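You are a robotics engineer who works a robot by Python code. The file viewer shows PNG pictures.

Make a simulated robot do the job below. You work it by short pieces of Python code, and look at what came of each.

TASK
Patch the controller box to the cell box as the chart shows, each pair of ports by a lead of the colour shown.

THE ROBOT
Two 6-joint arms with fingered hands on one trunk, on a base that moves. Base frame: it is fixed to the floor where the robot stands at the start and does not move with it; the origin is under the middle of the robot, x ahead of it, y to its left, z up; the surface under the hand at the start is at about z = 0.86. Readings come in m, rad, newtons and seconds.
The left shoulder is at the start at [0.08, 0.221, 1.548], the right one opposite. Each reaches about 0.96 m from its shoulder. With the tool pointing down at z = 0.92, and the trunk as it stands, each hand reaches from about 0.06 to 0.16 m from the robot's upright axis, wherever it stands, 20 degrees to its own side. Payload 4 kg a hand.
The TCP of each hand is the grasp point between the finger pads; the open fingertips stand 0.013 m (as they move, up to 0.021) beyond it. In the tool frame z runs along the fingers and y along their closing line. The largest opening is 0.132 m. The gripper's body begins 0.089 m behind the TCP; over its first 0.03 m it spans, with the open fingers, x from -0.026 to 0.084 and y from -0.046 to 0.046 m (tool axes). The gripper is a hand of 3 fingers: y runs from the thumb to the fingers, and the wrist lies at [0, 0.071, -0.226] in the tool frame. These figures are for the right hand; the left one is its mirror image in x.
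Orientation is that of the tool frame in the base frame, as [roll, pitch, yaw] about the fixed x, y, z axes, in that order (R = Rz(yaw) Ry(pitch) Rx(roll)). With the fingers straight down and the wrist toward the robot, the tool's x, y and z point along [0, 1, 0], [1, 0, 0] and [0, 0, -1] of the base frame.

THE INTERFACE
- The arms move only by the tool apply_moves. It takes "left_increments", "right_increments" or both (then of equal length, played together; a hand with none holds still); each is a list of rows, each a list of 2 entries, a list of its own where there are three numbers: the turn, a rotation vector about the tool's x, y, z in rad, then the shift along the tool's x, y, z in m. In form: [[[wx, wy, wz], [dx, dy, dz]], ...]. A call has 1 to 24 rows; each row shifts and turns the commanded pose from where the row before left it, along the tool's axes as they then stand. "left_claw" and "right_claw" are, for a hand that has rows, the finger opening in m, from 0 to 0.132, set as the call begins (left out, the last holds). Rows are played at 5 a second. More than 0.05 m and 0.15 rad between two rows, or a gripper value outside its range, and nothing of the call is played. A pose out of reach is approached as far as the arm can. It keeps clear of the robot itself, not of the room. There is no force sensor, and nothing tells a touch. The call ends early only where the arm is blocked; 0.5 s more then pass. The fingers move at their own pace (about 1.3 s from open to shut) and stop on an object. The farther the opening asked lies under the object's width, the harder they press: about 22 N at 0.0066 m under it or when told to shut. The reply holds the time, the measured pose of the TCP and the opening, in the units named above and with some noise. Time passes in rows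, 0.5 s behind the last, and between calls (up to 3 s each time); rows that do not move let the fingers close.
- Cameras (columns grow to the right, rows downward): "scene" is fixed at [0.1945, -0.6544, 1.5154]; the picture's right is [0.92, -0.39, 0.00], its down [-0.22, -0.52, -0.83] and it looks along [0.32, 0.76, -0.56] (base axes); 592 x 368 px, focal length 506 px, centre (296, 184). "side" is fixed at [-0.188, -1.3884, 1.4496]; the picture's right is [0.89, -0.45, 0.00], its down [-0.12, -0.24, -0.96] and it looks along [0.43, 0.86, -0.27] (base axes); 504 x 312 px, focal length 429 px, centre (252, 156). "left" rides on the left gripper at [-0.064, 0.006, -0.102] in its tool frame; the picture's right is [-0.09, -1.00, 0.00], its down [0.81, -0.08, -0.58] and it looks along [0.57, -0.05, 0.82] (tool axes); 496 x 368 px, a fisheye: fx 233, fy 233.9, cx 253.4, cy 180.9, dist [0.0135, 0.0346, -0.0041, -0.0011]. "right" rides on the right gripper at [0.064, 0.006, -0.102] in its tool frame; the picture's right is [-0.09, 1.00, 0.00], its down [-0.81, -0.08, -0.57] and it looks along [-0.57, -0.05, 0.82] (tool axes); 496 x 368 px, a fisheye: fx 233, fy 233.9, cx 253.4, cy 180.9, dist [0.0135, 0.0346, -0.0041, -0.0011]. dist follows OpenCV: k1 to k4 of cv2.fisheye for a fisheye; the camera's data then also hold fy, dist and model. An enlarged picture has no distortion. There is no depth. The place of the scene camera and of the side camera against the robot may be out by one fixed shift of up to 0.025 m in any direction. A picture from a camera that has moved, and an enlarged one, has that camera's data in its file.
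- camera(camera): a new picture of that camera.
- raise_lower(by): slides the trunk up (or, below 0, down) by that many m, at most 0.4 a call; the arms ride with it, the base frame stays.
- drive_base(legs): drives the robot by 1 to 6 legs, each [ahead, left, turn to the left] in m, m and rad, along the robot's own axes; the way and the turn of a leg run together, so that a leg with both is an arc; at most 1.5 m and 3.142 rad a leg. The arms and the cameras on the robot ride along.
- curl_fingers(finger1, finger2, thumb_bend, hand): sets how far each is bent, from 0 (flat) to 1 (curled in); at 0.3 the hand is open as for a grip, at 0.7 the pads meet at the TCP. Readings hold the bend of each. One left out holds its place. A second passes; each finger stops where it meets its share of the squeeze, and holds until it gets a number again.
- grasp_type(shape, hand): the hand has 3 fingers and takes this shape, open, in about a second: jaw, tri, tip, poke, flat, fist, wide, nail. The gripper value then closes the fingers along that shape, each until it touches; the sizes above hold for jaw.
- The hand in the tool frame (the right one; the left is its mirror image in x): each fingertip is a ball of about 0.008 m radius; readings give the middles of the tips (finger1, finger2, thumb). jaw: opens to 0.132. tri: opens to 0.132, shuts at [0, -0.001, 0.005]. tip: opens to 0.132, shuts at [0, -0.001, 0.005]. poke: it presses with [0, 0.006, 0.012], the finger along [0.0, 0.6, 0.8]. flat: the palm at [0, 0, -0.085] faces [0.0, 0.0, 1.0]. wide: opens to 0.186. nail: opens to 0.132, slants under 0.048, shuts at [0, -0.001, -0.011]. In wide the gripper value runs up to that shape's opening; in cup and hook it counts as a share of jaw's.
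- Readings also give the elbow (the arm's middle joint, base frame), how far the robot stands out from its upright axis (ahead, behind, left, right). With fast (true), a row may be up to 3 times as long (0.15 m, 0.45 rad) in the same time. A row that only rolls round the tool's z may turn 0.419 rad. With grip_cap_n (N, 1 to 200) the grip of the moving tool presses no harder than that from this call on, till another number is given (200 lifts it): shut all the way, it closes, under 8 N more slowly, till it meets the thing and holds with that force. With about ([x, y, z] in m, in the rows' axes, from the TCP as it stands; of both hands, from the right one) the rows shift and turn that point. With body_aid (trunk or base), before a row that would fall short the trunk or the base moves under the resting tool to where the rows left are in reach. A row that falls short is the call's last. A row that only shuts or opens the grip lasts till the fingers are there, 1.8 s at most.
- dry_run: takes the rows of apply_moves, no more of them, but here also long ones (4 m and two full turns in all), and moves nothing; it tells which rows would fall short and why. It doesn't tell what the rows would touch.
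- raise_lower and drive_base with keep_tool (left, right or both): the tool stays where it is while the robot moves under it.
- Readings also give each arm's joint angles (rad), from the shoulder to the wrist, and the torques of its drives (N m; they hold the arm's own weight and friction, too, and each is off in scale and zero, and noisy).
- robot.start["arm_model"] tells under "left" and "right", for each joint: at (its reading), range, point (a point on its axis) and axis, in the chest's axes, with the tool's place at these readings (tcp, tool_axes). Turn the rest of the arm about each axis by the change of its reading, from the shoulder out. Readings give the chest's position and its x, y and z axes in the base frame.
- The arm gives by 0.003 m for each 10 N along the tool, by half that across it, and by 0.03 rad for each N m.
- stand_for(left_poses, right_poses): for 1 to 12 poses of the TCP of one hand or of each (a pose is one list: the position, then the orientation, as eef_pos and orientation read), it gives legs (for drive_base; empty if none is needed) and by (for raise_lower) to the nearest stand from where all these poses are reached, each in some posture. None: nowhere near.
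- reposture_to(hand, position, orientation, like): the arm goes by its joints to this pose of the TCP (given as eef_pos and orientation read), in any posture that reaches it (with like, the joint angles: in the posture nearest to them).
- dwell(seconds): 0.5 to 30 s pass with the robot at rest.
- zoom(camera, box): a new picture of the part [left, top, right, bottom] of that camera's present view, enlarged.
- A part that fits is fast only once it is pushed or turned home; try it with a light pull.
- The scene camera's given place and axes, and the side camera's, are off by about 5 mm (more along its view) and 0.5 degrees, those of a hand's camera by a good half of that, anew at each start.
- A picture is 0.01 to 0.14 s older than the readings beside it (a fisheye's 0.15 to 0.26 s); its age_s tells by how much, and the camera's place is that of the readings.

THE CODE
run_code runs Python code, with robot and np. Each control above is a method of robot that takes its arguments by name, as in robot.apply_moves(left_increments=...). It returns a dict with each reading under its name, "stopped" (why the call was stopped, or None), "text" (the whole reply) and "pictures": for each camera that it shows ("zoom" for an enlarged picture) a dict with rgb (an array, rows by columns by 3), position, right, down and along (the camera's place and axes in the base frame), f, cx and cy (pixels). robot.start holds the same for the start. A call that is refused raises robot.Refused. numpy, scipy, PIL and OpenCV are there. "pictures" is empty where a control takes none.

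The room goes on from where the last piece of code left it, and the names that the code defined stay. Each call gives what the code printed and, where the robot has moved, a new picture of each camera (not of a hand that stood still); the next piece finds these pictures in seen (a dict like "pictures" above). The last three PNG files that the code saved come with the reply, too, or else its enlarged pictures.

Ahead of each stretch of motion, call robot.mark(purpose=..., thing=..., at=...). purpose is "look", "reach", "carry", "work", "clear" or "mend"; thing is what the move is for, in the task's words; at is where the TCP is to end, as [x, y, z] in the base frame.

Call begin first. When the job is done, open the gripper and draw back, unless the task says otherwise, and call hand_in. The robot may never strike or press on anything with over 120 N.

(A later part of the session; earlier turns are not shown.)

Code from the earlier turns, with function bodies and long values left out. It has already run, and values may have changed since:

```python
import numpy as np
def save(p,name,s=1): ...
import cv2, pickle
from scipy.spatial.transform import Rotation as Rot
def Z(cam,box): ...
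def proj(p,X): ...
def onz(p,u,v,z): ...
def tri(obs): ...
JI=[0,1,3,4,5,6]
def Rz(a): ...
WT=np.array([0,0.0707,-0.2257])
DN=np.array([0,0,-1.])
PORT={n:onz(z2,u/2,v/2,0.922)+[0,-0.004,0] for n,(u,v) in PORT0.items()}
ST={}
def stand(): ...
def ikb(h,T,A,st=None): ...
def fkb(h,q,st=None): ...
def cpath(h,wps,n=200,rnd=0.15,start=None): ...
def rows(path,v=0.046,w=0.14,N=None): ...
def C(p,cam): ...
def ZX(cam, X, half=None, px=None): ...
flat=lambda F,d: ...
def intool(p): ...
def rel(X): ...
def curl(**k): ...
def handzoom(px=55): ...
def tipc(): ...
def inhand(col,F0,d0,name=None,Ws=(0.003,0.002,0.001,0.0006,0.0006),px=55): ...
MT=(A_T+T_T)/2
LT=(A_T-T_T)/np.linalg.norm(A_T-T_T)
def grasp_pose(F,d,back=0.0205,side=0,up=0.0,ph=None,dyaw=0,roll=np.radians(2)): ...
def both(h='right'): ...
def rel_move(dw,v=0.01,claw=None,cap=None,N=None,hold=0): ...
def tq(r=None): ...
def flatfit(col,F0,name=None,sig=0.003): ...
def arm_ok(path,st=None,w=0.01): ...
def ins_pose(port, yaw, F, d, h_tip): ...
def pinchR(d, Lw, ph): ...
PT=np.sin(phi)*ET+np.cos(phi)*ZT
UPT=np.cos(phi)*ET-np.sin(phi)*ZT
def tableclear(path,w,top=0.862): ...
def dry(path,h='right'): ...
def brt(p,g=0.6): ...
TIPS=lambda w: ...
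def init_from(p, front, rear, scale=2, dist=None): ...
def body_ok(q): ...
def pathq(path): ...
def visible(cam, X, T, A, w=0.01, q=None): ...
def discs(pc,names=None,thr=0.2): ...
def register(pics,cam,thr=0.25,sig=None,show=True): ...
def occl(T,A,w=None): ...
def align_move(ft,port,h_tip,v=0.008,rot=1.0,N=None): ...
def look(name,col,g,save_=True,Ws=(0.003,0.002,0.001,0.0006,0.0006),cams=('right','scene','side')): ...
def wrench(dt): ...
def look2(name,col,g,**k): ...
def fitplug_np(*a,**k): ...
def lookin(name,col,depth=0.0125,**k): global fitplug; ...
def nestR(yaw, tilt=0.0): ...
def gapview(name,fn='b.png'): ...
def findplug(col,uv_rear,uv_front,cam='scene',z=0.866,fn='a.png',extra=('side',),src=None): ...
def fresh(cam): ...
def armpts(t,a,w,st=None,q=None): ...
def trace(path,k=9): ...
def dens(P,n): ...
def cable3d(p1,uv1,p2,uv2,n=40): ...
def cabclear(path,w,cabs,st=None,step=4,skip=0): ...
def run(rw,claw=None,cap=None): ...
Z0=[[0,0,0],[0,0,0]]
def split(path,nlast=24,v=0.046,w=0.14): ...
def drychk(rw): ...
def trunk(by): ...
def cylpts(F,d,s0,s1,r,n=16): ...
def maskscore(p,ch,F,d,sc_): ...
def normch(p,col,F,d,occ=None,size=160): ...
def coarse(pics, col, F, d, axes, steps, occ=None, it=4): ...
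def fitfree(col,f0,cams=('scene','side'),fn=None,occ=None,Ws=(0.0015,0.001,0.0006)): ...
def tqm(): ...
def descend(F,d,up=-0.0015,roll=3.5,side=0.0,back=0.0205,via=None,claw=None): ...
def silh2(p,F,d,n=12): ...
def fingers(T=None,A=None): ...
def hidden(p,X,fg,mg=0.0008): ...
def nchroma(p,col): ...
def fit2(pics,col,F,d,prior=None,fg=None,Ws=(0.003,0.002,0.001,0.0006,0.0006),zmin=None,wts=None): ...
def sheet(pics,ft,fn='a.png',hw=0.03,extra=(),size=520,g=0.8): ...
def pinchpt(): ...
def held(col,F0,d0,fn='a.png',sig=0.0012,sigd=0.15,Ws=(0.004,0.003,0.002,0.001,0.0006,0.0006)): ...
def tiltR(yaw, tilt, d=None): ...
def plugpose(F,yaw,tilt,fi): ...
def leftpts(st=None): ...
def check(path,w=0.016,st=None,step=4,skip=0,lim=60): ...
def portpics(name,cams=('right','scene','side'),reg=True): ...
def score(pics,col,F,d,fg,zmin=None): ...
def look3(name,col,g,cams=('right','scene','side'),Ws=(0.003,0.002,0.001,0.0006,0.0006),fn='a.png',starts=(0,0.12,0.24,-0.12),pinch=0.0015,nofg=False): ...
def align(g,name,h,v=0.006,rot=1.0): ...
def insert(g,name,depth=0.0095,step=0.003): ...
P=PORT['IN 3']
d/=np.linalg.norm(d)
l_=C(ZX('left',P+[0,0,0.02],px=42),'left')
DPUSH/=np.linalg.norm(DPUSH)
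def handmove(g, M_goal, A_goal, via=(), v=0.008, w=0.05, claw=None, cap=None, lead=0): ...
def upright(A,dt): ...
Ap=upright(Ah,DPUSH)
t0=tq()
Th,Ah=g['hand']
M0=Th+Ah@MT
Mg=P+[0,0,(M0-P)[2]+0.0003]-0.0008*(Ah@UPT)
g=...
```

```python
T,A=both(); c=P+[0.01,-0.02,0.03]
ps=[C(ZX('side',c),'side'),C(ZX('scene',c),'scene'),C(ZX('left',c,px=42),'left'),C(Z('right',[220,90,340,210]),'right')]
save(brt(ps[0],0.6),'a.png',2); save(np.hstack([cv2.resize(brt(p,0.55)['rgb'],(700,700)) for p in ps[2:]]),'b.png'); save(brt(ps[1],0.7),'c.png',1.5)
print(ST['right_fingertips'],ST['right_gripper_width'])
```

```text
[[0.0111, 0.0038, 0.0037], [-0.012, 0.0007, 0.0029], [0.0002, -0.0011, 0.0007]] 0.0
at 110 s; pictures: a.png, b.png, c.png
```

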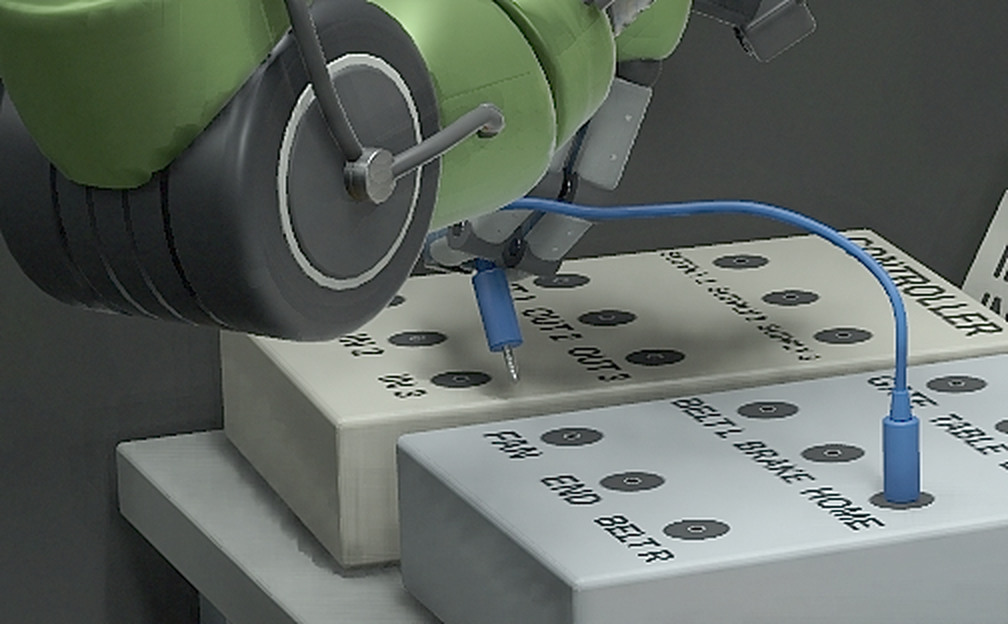

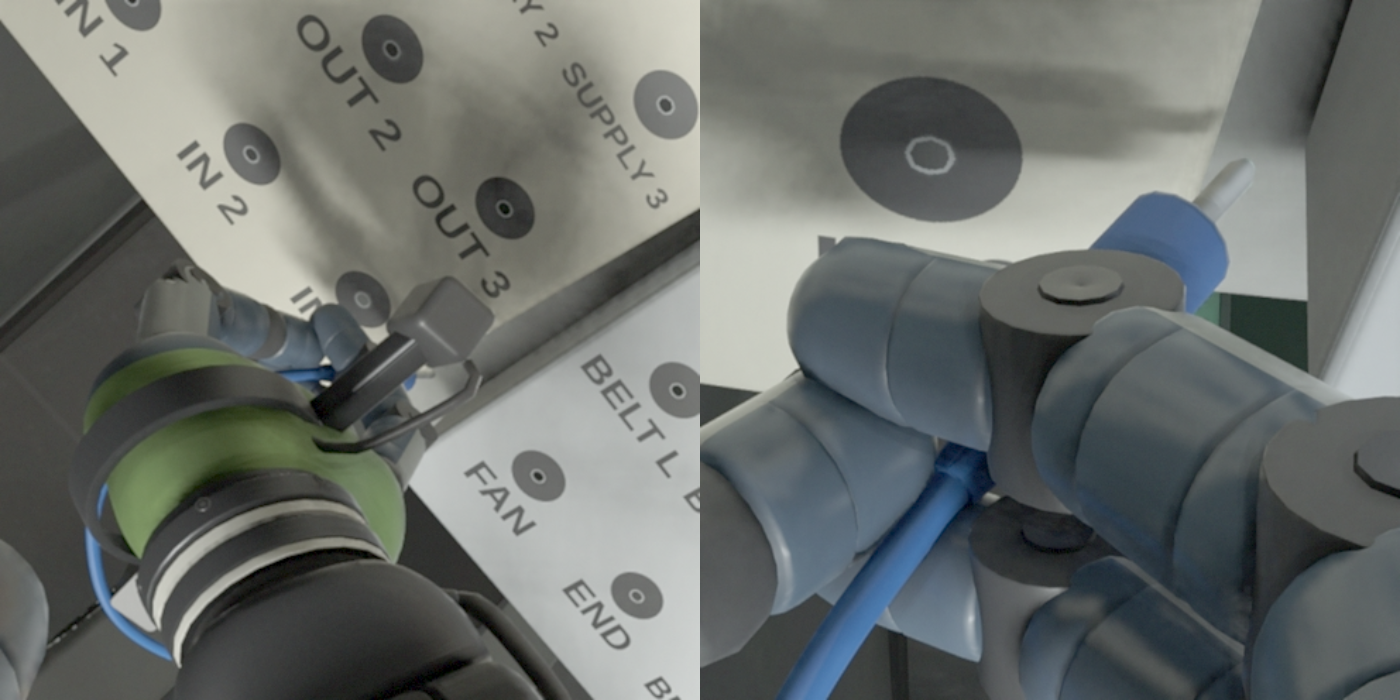

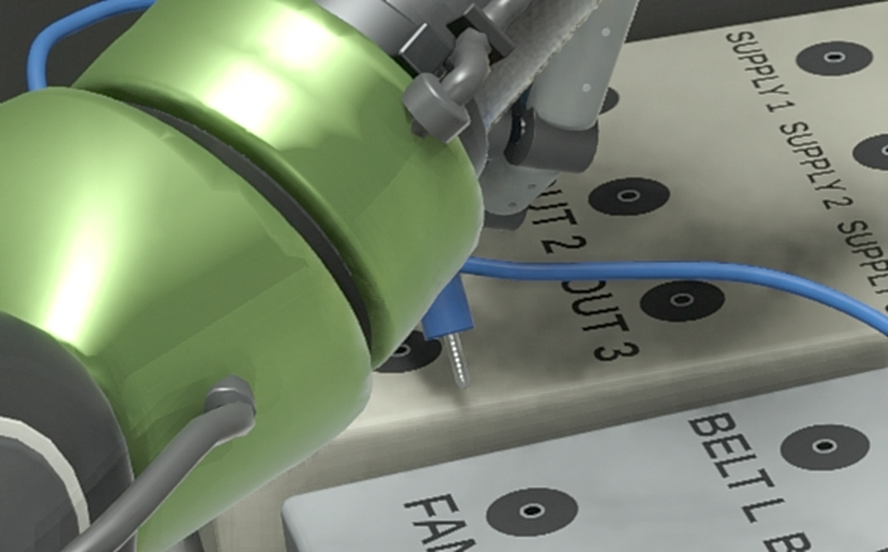

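```python
tip,e=tri([(ps[0],514/2,381/2),(ps[1],463/1.5,387/1.5),(ps[3],(1248-700)*ps[3]['rgb'].shape[1]/700,163*ps[3]['rgb'].shape[0]/700)]); print((tip-P)*1e3,e)
Fc,e=tri([(ps[0],505/2,345/2),(ps[1],449/1.5,330/1.5),(ps[3],(1185-700)*ps[3]['rgb'].shape[1]/700,235*ps[3]['rgb'].shape[0]/700)]); print((Fc-P)*1e3,e)
d=(tip-Fc)/np.linalg.norm(tip-Fc); print(d)
Th,Ah=g['hand']
zs=[Z('right',b) for b in([220,90,340,210],[190,0,350,110],[300,10,470,170],[60,10,220,170])]; (h1,*_),xh=register(zs,'right')
pics=[h1,ps[0],ps[1]]
ft=fit2(pics,'blue',tip-0.0135*d,d,None,fingers(Th,Ah),Ws=(0.003,0.002,0.002,0.001,0.0006,0.0006)); sheet(pics,ft,'a.png')
print((ft['tip']-P)*1e3,ft['d'],ft['inl'],'tool F',Ah.T@(ft['F']-Th)*1e3,'d',Ah.T@ft['d'],'shoulder',Ah.T@(ft['F']-0.028*ft['d']-Th)*1e3,'tail',Ah.T@(ft['F']-0.0387*ft['d']-Th)*1e3)
```

```text
[  8.2294 -33.7371   6.8332] [np.float64(0.00043097581438706034), np.float64(0.0008172868238263712), np.float64(0.0009537234104667985)]
[  7.9802 -27.0468  18.9474] [np.float64(0.00012072545610879772), np.float64(0.0001734820010439158), np.float64(0.0002780270336844387)]
[ 0.018  -0.4834 -0.8752]
right 6 discs [ 2.3 -1.2 -0.5 -0.3  0.1  3.2] rms 0.29
[  8.9658 -35.3635   6.7017] [ 0.051  -0.4988 -0.8652] [(20, 27), (36, 54), (23, 32)] tool F [ 8.2601 33.5731 20.9901] d [0.3136 0.6627 0.68  ] shoulder [-0.5207 15.0161  1.9496] tail [-3.8761  7.9247 -5.3266]
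at 110 s; pictures: a.png
```

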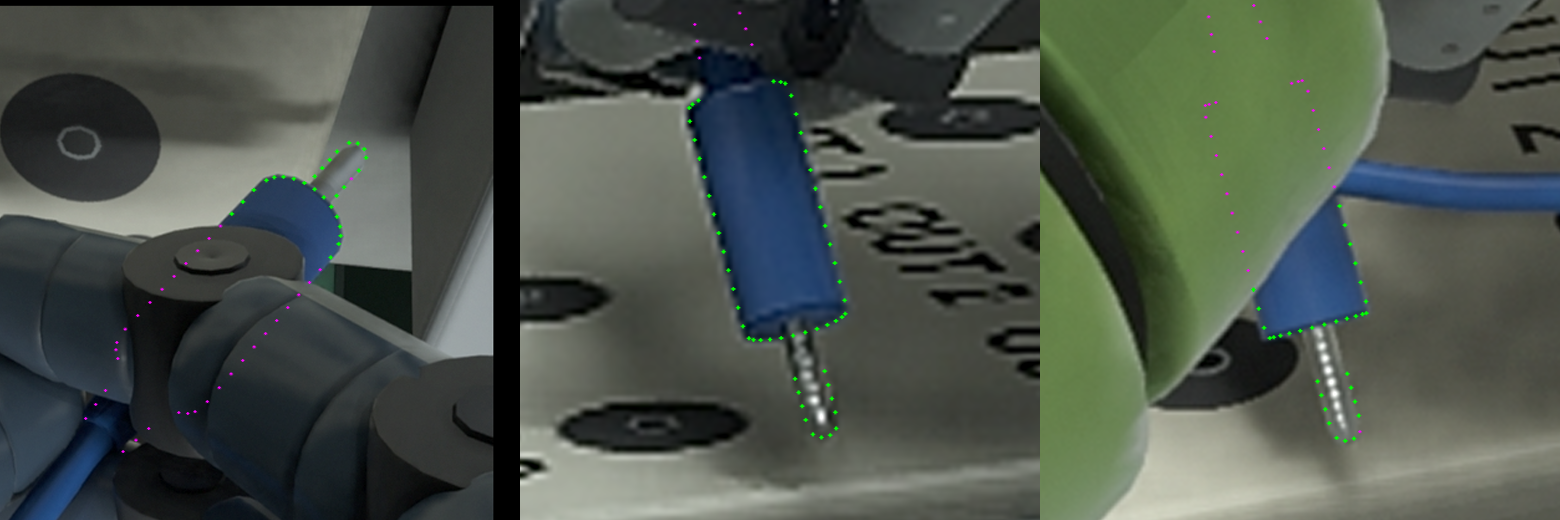

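```python
fs=dict(F=Ah.T@(ft['F']-Th),d=Ah.T@ft['d'])
def exact_up(A,dt):
    dw=A@dt; ax=np.cross(dw,DN); s=np.linalg.norm(ax); return Rot.from_rotvec(ax/max(s,1e-9)*np.arctan2(s,dw@DN)).as_matrix()@A
T,A=both(); off=T-Th
for dy in (-40,-20,0,20,40):
    A2=Rz(np.radians(dy))@exact_up(Ah,fs['d']); T2=P+[0,0,0.0135+0.004]-A2@fs['F']+off
    pp=cpath('right',[(T2,A2)],start=(T,A)); q=ikb('right',T2,A2)
    print(dy,q[JI].round(2),'W',(T2+A2@WT).round(3),'E',fkb('right',q)[2].round(3),check(pp,0.0),[visible(c,P+[0,0,0.01],T2,A2) for c in('scene','side')])
```

```text
-40 [-0.62 -0.12  1.89  1.16 -0.68  2.34] W [0.351 0.141 1.085] E [ 0.074 -0.06   1.054] margin 0.42 body 0.09 q5max -0.68 dq 0.02 rows 8 {'cell': (44, 'B1', 196), 'ctrl': (30, 'B0', 8)} [-26.3, 11.3]
-20 [-0.52  0.04  1.72  1.37 -1.1   2.15] W [0.422 0.142 1.085] E [ 0.125 -0.029  1.058] margin 0.42 body 0.14 q5max -1.10 dq 0.01 rows 6 {'cell': (45, 'B1', 199), 'ctrl': (30, 'B0', 8)} [-54.8, -1.9]
0 [-0.5   0.23  1.49  1.46 -1.46  2.05] W [0.487 0.167 1.085] E [0.186 0.002 1.074] margin 0.42 body 0.21 q5max -1.46 dq 0.01 rows 6 {'cell': (47, 'B2', 199), 'ctrl': (30, 'B0', 8)} [-39.4, 0.3]
20 [-0.53  0.43  1.19  1.49 -1.77  1.93] W [0.541 0.214 1.085] E [0.244 0.04  1.106] margin 0.24 body 0.23 q5max -1.59 dq 0.01 rows 6 {'cell': (48, 'B1', 20), 'ctrl': (30, 'B0', 8)} [-36.0, 27.1]
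40 [-0.59  0.66  0.81  1.42 -2.04  1.73] W [0.575 0.275 1.085] E [0.295 0.088 1.158] margin -0.03 body 0.23 q5max -1.59 dq 0.02 rows 8 {'cell': (48, 'B1', 12), 'ctrl': (30, 'B0', 12)} [16.3, 27.3]
at 110 s; pictures: none, as the robot has not moved
```

```python
A2=Rz(np.radians(15))@exact_up(Ah,fs['d']); T2=P+[0,0,0.0135+0.007]-A2@fs['F']+off
pp=cpath('right',[(T2,A2)],start=(T,A)); rw=rows(pp,v=0.012,w=0.08); print(len(rw))
robot.mark(purpose='mend',thing='blue lead plug into IN 3',at=T2.tolist())
run(rw)
def portpics(name,cams=('right','scene','side'),reg=True,hb=None):
    P=PORT[name]; pics=[]
    if 'right' in cams:
        p=fresh('right'); u,v=proj(p,P+[0,0,0.02])[0]
        zs=[Z('right',b) for b in([u-60,v-60,u+60,v+60],[190,0,350,110],[300,10,470,170],[60,10,220,170])]
        (h1,*_),xh=register(zs,'right'); pics.append(h1)
    for cam in cams:
        if cam!='right': pics.append(C(ZX(cam,P+[0,0,0.012]),cam))
    return pics
g=look3('IN 3','blue',fs,cams=('right','side'),starts=(0,0.1,-0.1),pinch=None)
```

```text
9
right 6 discs [2.3 0.2 2.  7.5 1.5 5.9] rms 0.32
scores [np.float32(40.1), np.float32(40.2), np.float32(7.0)]
IN 3 tip-port [ 3.47 -6.06  7.09] lean deg [ 3.  -7.6] [(26, 27), (29, 39)] sd [0.07 0.07 0.06] | in hand [22.79 28.96 21.54] [34. 16.] pinch over face 41.8 off [-4.4 -8.7] hand-read [-1.4 -0.9 -3. ]
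at 113 s; pictures: scene, right, side, a.png
```

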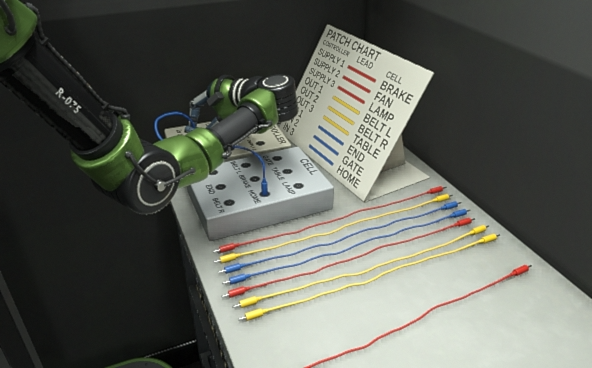

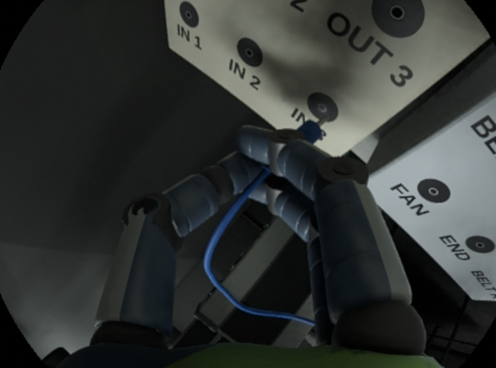

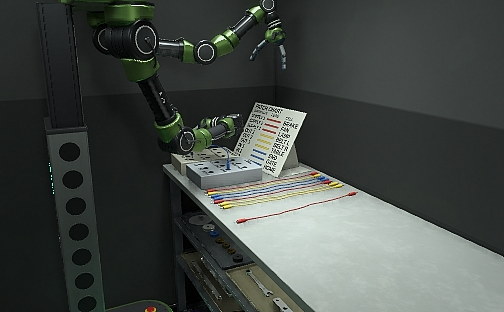

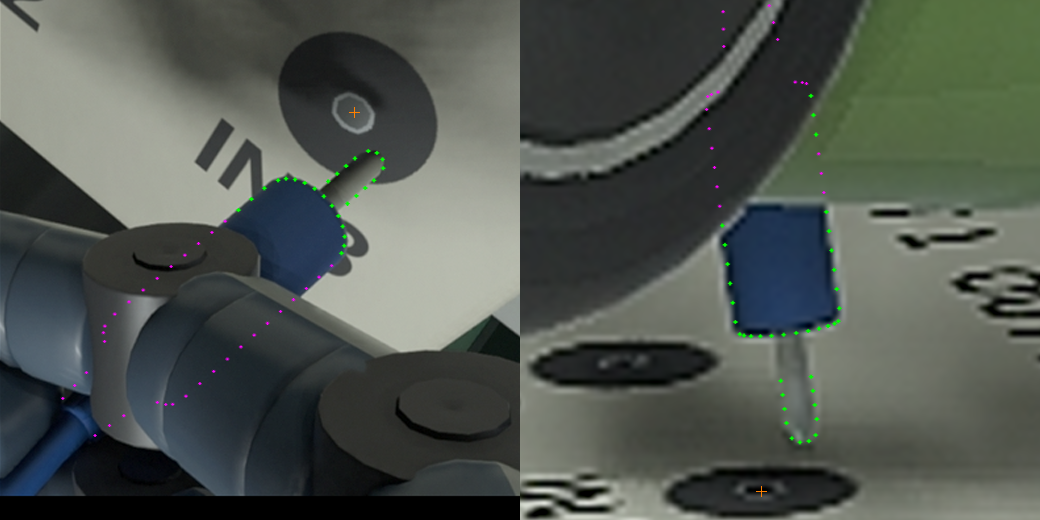

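```python
align(g,'IN 3',0.0015,rot=0.0)
g=look3('IN 3','blue',g['tool'],cams=('right','side'),starts=(0,),pinch=None)
```

```text
right 6 discs [1.7 1.7 0.1 3.9 0.8 1.2] rms 0.16
scores [np.float32(42.2)]
IN 3 tip-port [-0.71  0.38  2.06] lean deg [ 2.5 -7.2] [(23, 27), (28, 39)] sd [0.07 0.07 0.06] | in hand [23.19 29.26 21.18] [34.  15.7] pinch over face 42.1 off [-4.5 -8.5] hand-read [ 0.3 -1.9 -1.1]
at 114 s; pictures: scene, right, side, a.png
```

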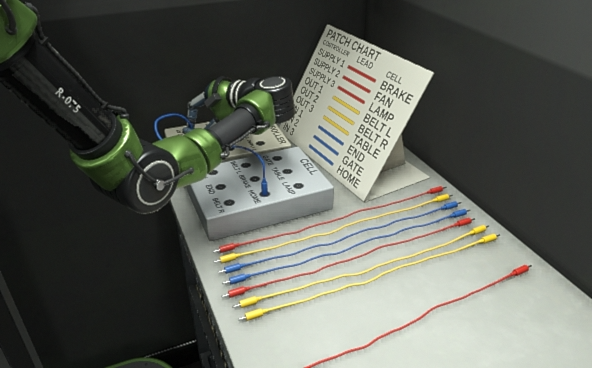

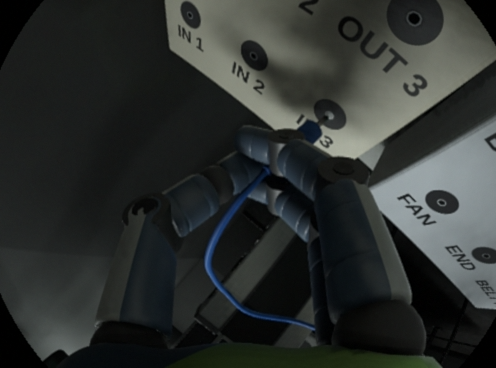

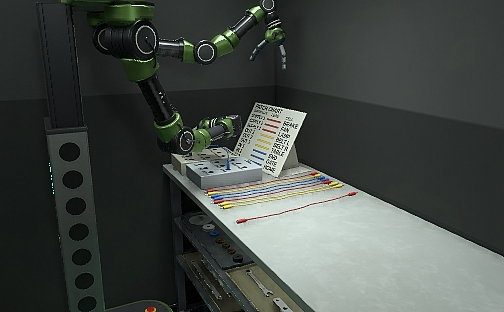

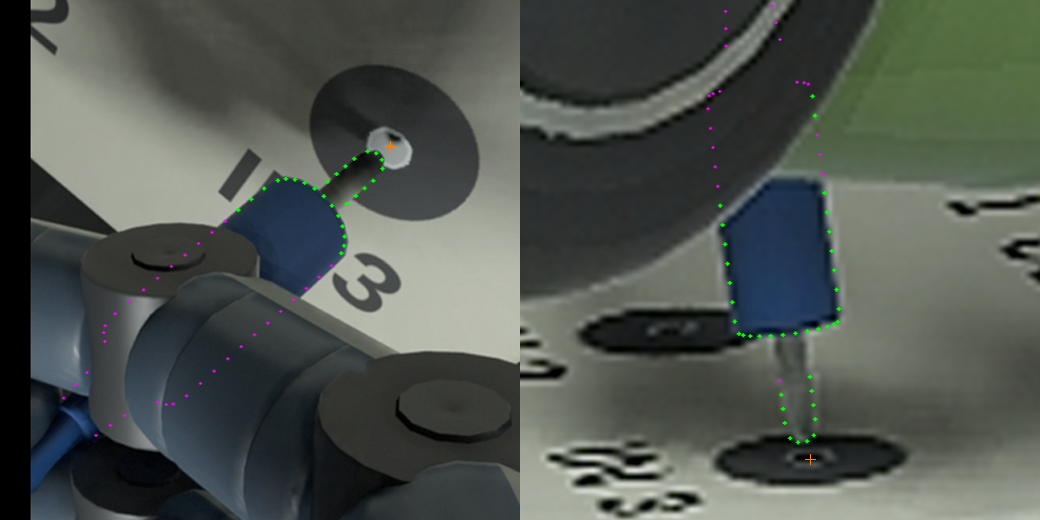

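```python
def steps(ds,claw=None,cap=None):
    A=both()[1]; return run([[[0,0,0],(A.T@(np.array(d)*1e-3)).tolist()] for d in ds],claw=claw,cap=cap)
t0=tq(); robot.mark(purpose='work',thing='blue lead plug into IN 3',at=(both()[0]+[0.002,-0.005,-0.015]).tolist())
steps([(0.7,-0.4,-0.3),(0,0,-2.3),(0.2,-0.6,-2.2),(0.8,-2.2,-1.2),(0.7,-2.0,-1.5)])
print('force',wrench(tq()-t0))
g=look3('IN 3','blue',dict(F=P+[0,0,0.009],d=DN,world=True),cams=('right','side'),starts=(0,0.1,-0.1),pinch=None)
```

```text
force [-0.0231  1.3705  2.5674]
right 5 discs [2.3 0.8 2.1 4.8 2.2 2.7] rms 0.23
scores [np.float32(46.7), np.float32(46.7), np.float32(46.7)]
IN 3 tip-port [-0.12 -0.04 -3.99] lean deg [ 0.6 -4.2] [(19, 21), (33, 34)] sd [0.06 0.04 0.05] | in hand [23.54 26.74 19.88] [31.9 13.7] pinch over face 39.9 off [-4.4 -9.8] hand-read [-0.7 -1.  -1.8]
at 115 s; pictures: scene, right, side, a.png
```

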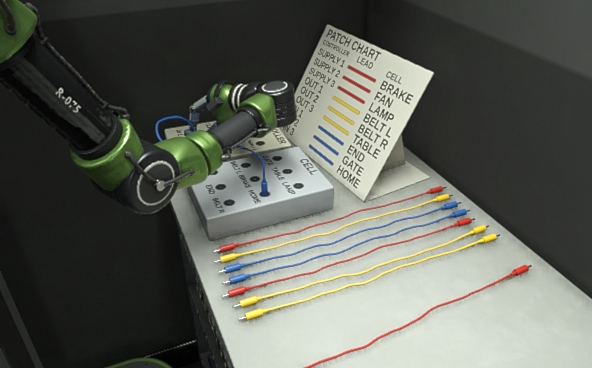

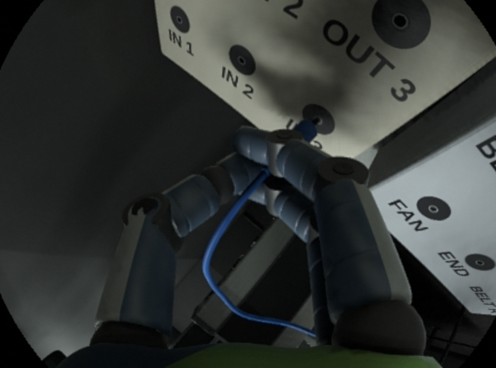

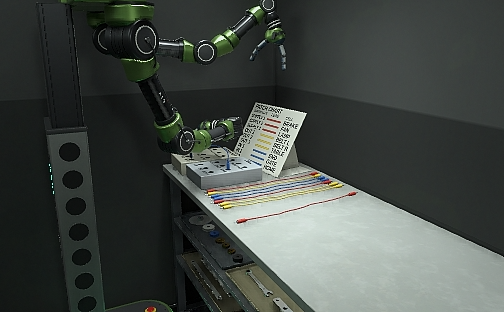

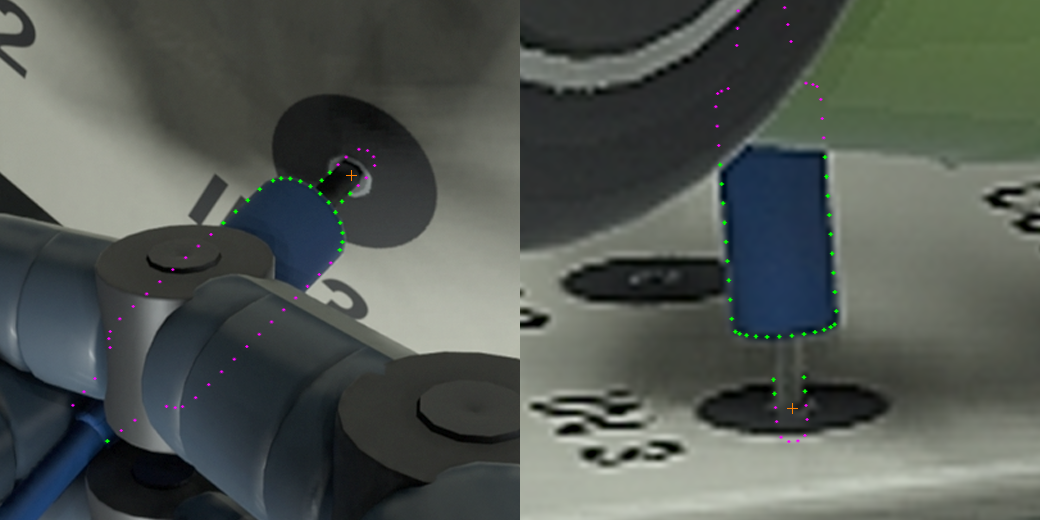

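```python
steps([(0.3,-1.8,-1.5),(0.1,-0.9,-2.5),(0,0,-2.5),(0,0,-2.5)])
print('force',wrench(tq()-t0),ST['right_bend'])
g=look3('IN 3','blue',dict(F=P+[0,0,0.004],d=DN,world=True),cams=('right','side'),starts=(0,),pinch=None)
```

```text
force [0.1008 0.7171 8.5416] [0.73, 0.77, 0.73]
right 4 discs [1.2 0.1 0.5 4.1 2.5 2.4] rms 0.2
scores [np.float32(48.8)]
IN 3 tip-port [ 0.13  0.13 -8.96] lean deg [-1.9  0.8] [(13, 15), (34, 34)] sd [0.06 0.15 0.06] | in hand [23.62 24.39 18.19] [28.2 11. ] pinch over face 40.1 off [-7.  -9.3] hand-read [-0.4 -0.7 -2.1]
at 117 s; pictures: scene, right, side, a.png
```

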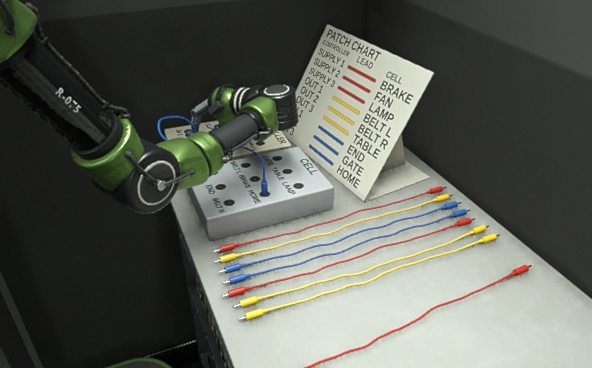

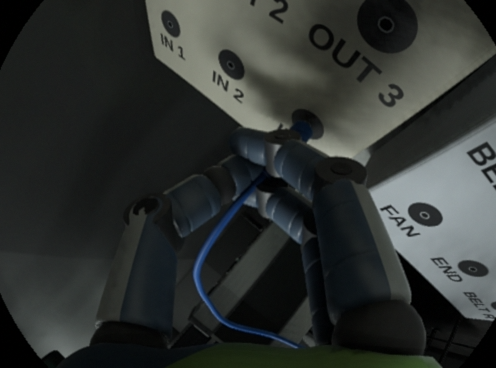

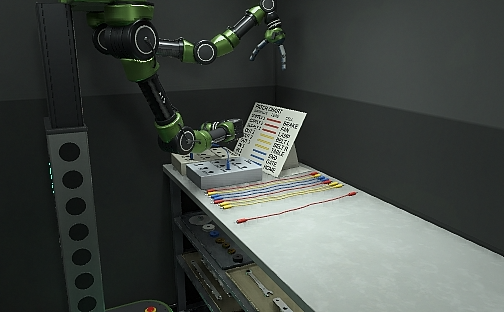

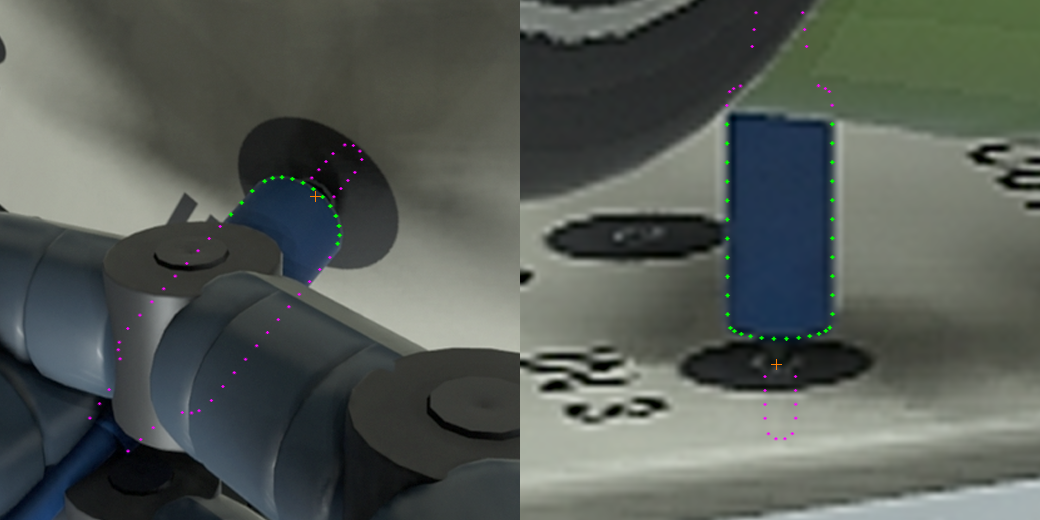

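```python
steps([(-0.8,0.2,-2.0),(0,0,-2.5),(0,0,-2.5)])
print('force',wrench(tq()-t0),ST['right_bend'])
g=look3('IN 3','blue',dict(F=P+[0,0,0.002],d=DN,world=True),cams=('right','side'),starts=(0,),pinch=None)
```

```text
force [-0.1625  1.9895 10.7913] [0.73, 0.77, 0.73]
right 4 discs [0.8 2.  1.3 4.8 3.1 0.9] rms 0.21
scores [np.float32(28.6)]
IN 3 tip-port [  0.06   0.63 -14.93] lean deg [-1.   1.4] [(3, 4), (26, 27)] sd [0.06 0.06 0.17] | in hand [24.8  24.9  18.34] [27.5 11.6] pinch over face 41.4 off [-7.6 -9.4] hand-read [-0.7 -1.2 -0.8]
at 118 s; pictures: scene, right, side, a.png
```

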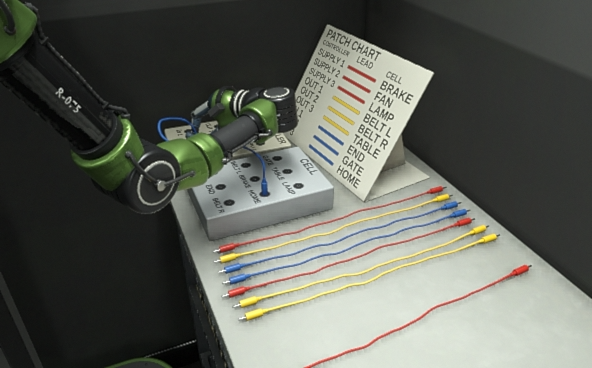

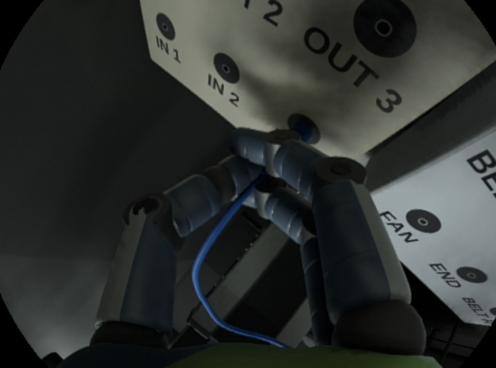

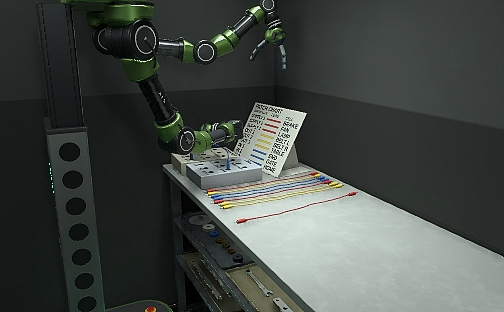

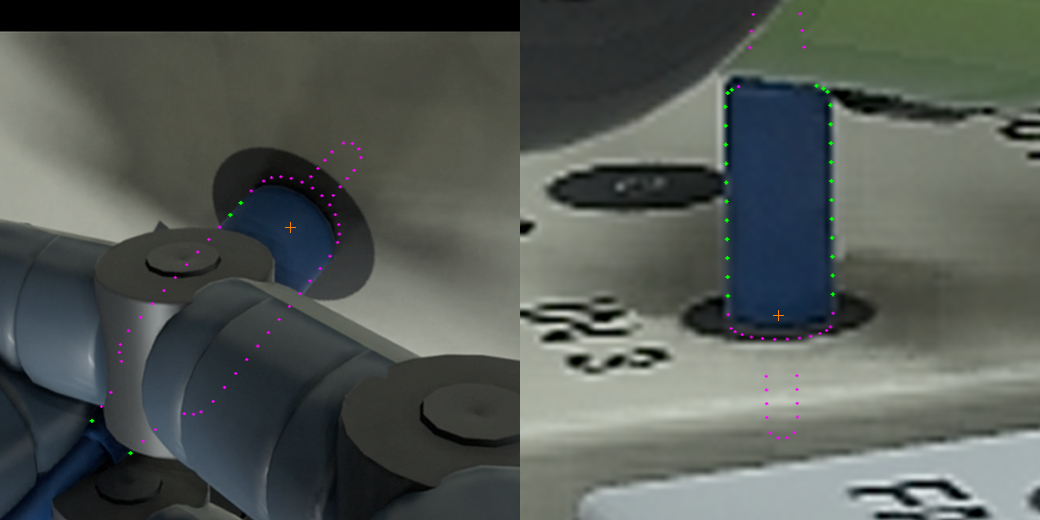

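```python
steps([(0,0,3.5),(0,0,3.0),(0,0,2.5)])
print('force',wrench(tq()-t0),ST['right_bend']); gapview('IN 3','b.png')
```

```text
force [ 0.8712  1.4088 -4.525 ] [0.73, 0.77, 0.72]
at 119 s; pictures: scene, side, b.png
```

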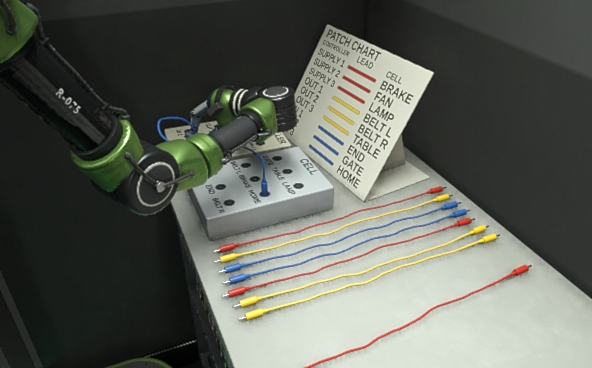

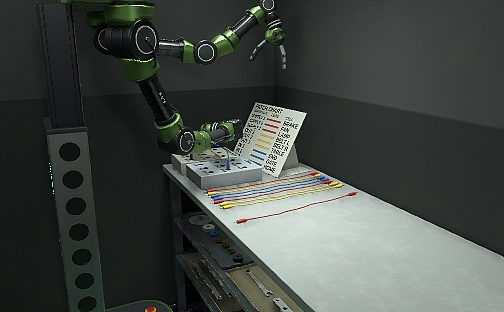

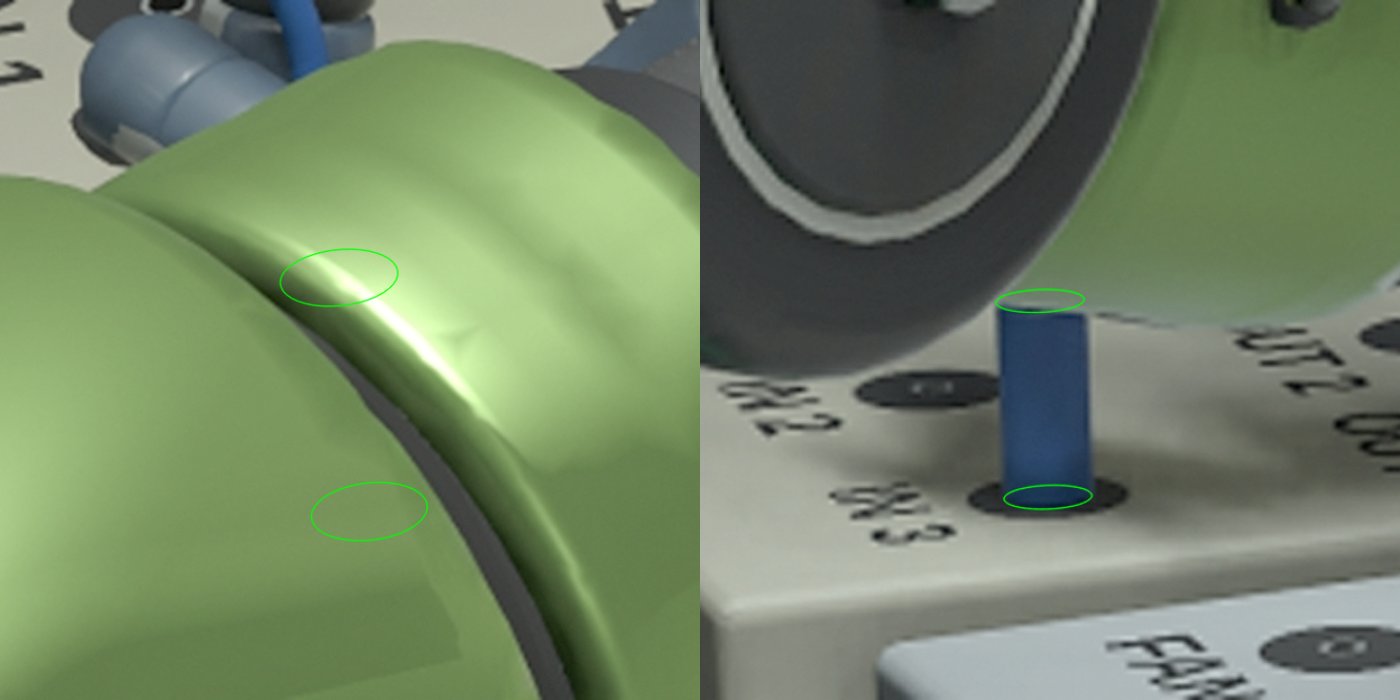

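```python
T,A=both(); print(A.round(2))
pp=cpath('right',[(T+[0,0,0.014],A),(T+[0.012,-0.002,0.035],A),(T+[0.04,-0.012,0.05],A)],start=(T,A)); print(check(pp,0.03))
rw=[[[0,0,0],(A.T@[0,0,0.001]).tolist()],[[0,0,0],(A.T@[0,0,0.003]).tolist()]]+rows(pp,v=np.interp(np.arange(199),[0,50,199],[0.007,0.012,0.025]))
robot.mark(purpose='clear',thing='blue lead plug in IN 3',at=(pp[-1][0]+[0,0,0.075]).tolist())
run(rw,claw=0.026); trunk(0.075); print(stand())
gapview('IN 3','b.png'); save(brt(fresh('scene'),0.8),'a.png',2); save(brt(fresh('side'),0.8),'c.png',2)
```

```text
[[ 0.78  0.23 -0.58]
 [ 0.54 -0.71  0.45]
 [-0.31 -0.66 -0.68]]
margin 0.25 body 0.25 q5max -1.69 dq 0.00 rows 2 {'cell': (25, 'A1', 0), 'ctrl': (8, 'B0', 0)}
(0.0045, 0.1643, 0.002, 1.5012)
at 122 s; pictures: scene, right, left, side, b.png, a.png, c.png
```

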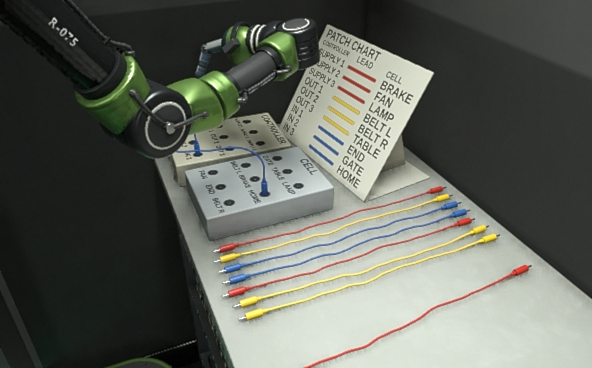

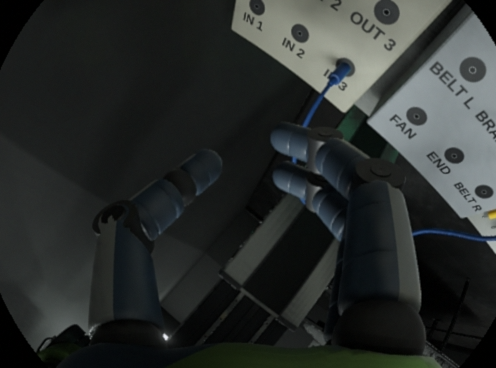

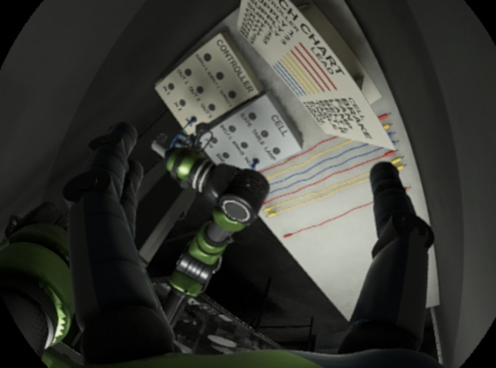

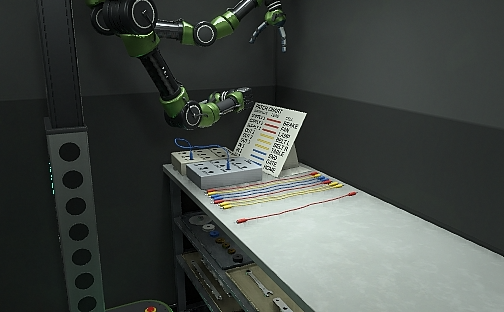

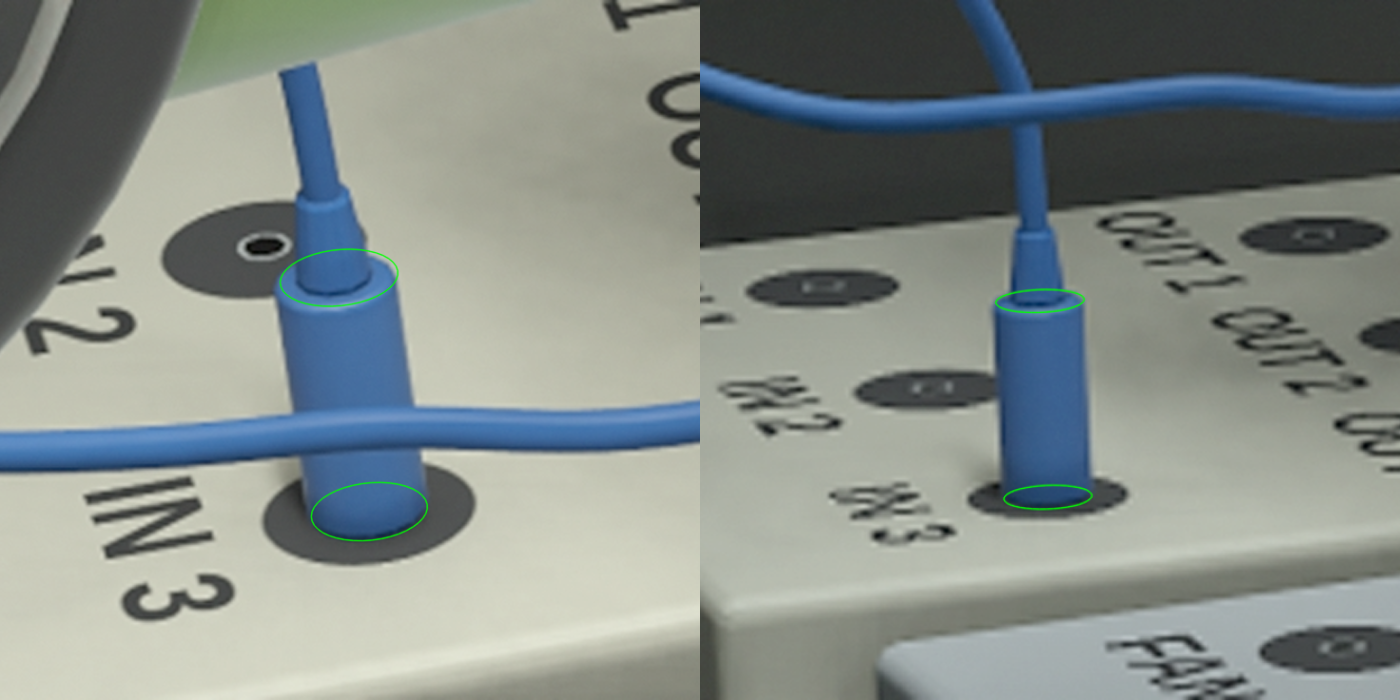

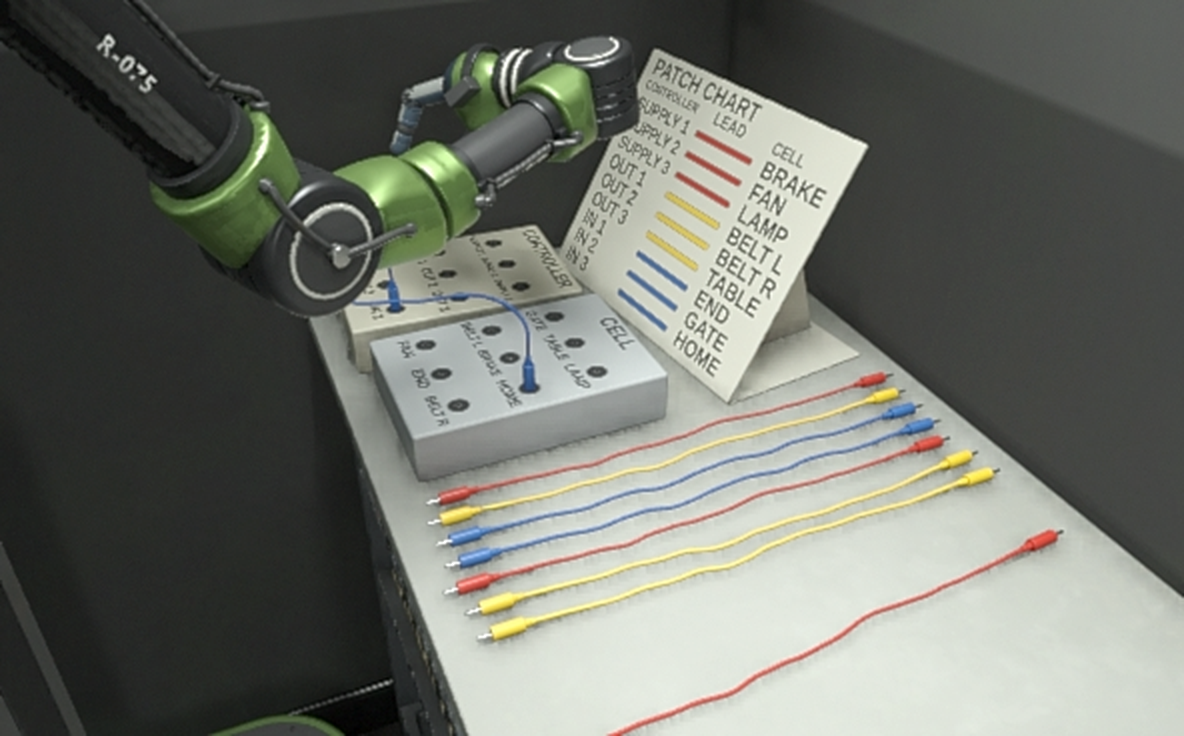

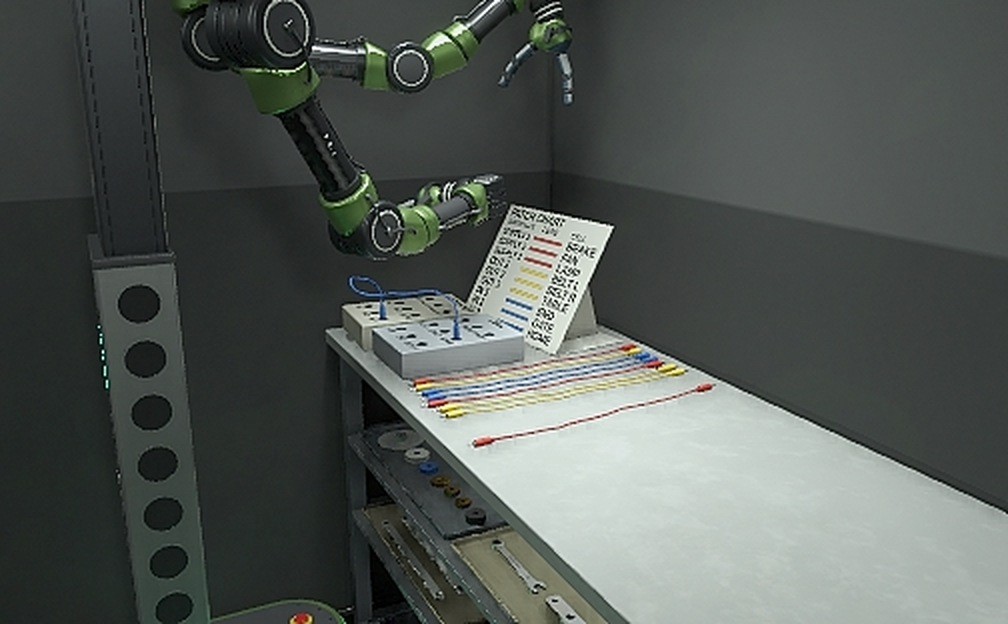

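```python
s_=fresh('scene'); d_=fresh('side'); l_=fresh('left')
COL={1:'red',2:'yellow',3:'blue',4:'blue',5:'red',6:'yellow',7:'yellow',9:'red'}
uvn={1:(455,496),2:(457,516),3:(466,537),4:(477,557),5:(475,584),6:(496,605),7:(509,627)}
def fitfree(col,f0,cams=('scene','side'),fn=None,fg=None,Ws=(0.0015,0.001,0.0006),zs=None,quiet=False):
    c=f0['F']-0.012*f0['d']; pics=[C(ZX(k,c,px=(50 if k=='right' else None)),k) for k in cams]
    d=np.array([f0['d'][0],f0['d'][1],0]); d/=np.linalg.norm(d); F=np.array([f0['F'][0],f0['F'][1],0.866])
    occ=None if fg is None else [(fg[0][i],0.0085) for i in(0,24,48)]
    F,d=coarse(pics[:1],col,F,d,[('t',d),('t',np.cross([0,0,1],d)),('r',[0,0,1])],[0.003,0.002,0.08],occ)
    zs=zs or(0.0005 if len(cams)>1 else 1e-5)
    ft=fit2(pics,col,F,d,lambda F,d:[(F[2]-0.014*d[2]-0.866)/zs,d[2]/0.005],fg,Ws)
    if not quiet: print(cams,'F',ft['F'],'yaw %.1f'%np.degrees(np.arctan2(ft['d'][1],ft['d'][0])),'dz %.3f'%ft['d'][2],ft['inl'])
    if fn: sheet(pics,ft,fn,hw=0.035)
    return ft
NEAR={}
for k,(u,v) in uvn.items():
    c=onz(s_,u/2,v/2,0.866); NEAR[k]=fitfree(COL[k],dict(F=c+[-0.014,0,0],d=np.array([-1.,0,0])),('scene',))
c=onz(d_,483/2,442/2,0.866); NEAR[9]=fitfree('red',dict(F=c+[-0.014,0,0],d=np.array([-1.,0,0])),('side',),fn='a.png')
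f9=fitfree('red',NEAR[9],('left',),fn='b.png'); save(brt(l_,0.8),'c.png',2)
```

```text
('scene',) F [0.3519 0.0659 0.866 ] yaw -179.4 dz -0.003 [(32, 59)]
('scene',) F [0.345 0.038 0.866] yaw 179.8 dz -0.004 [(27, 60)]
('scene',) F [0.345  0.0083 0.866 ] yaw -179.9 dz -0.003 [(30, 59)]
('scene',) F [ 0.345  -0.0209  0.866 ] yaw 179.7 dz -0.003 [(41, 59)]
('scene',) F [ 0.3341 -0.0506  0.866 ] yaw -179.6 dz -0.003 [(29, 58)]
('scene',) F [ 0.3449 -0.0803  0.866 ] yaw -179.6 dz -0.001 [(33, 59)]
('scene',) F [ 0.3448 -0.1097  0.866 ] yaw -179.8 dz -0.001 [(34, 59)]
('side',) F [ 0.3389 -0.2384  0.866 ] yaw -175.6 dz -0.001 [(53, 58)]
('left',) F [ 0.3346 -0.24    0.866 ] yaw -175.0 dz -0.002 [(53, 60)]
at 122 s; pictures: a.png, b.png, c.png
```

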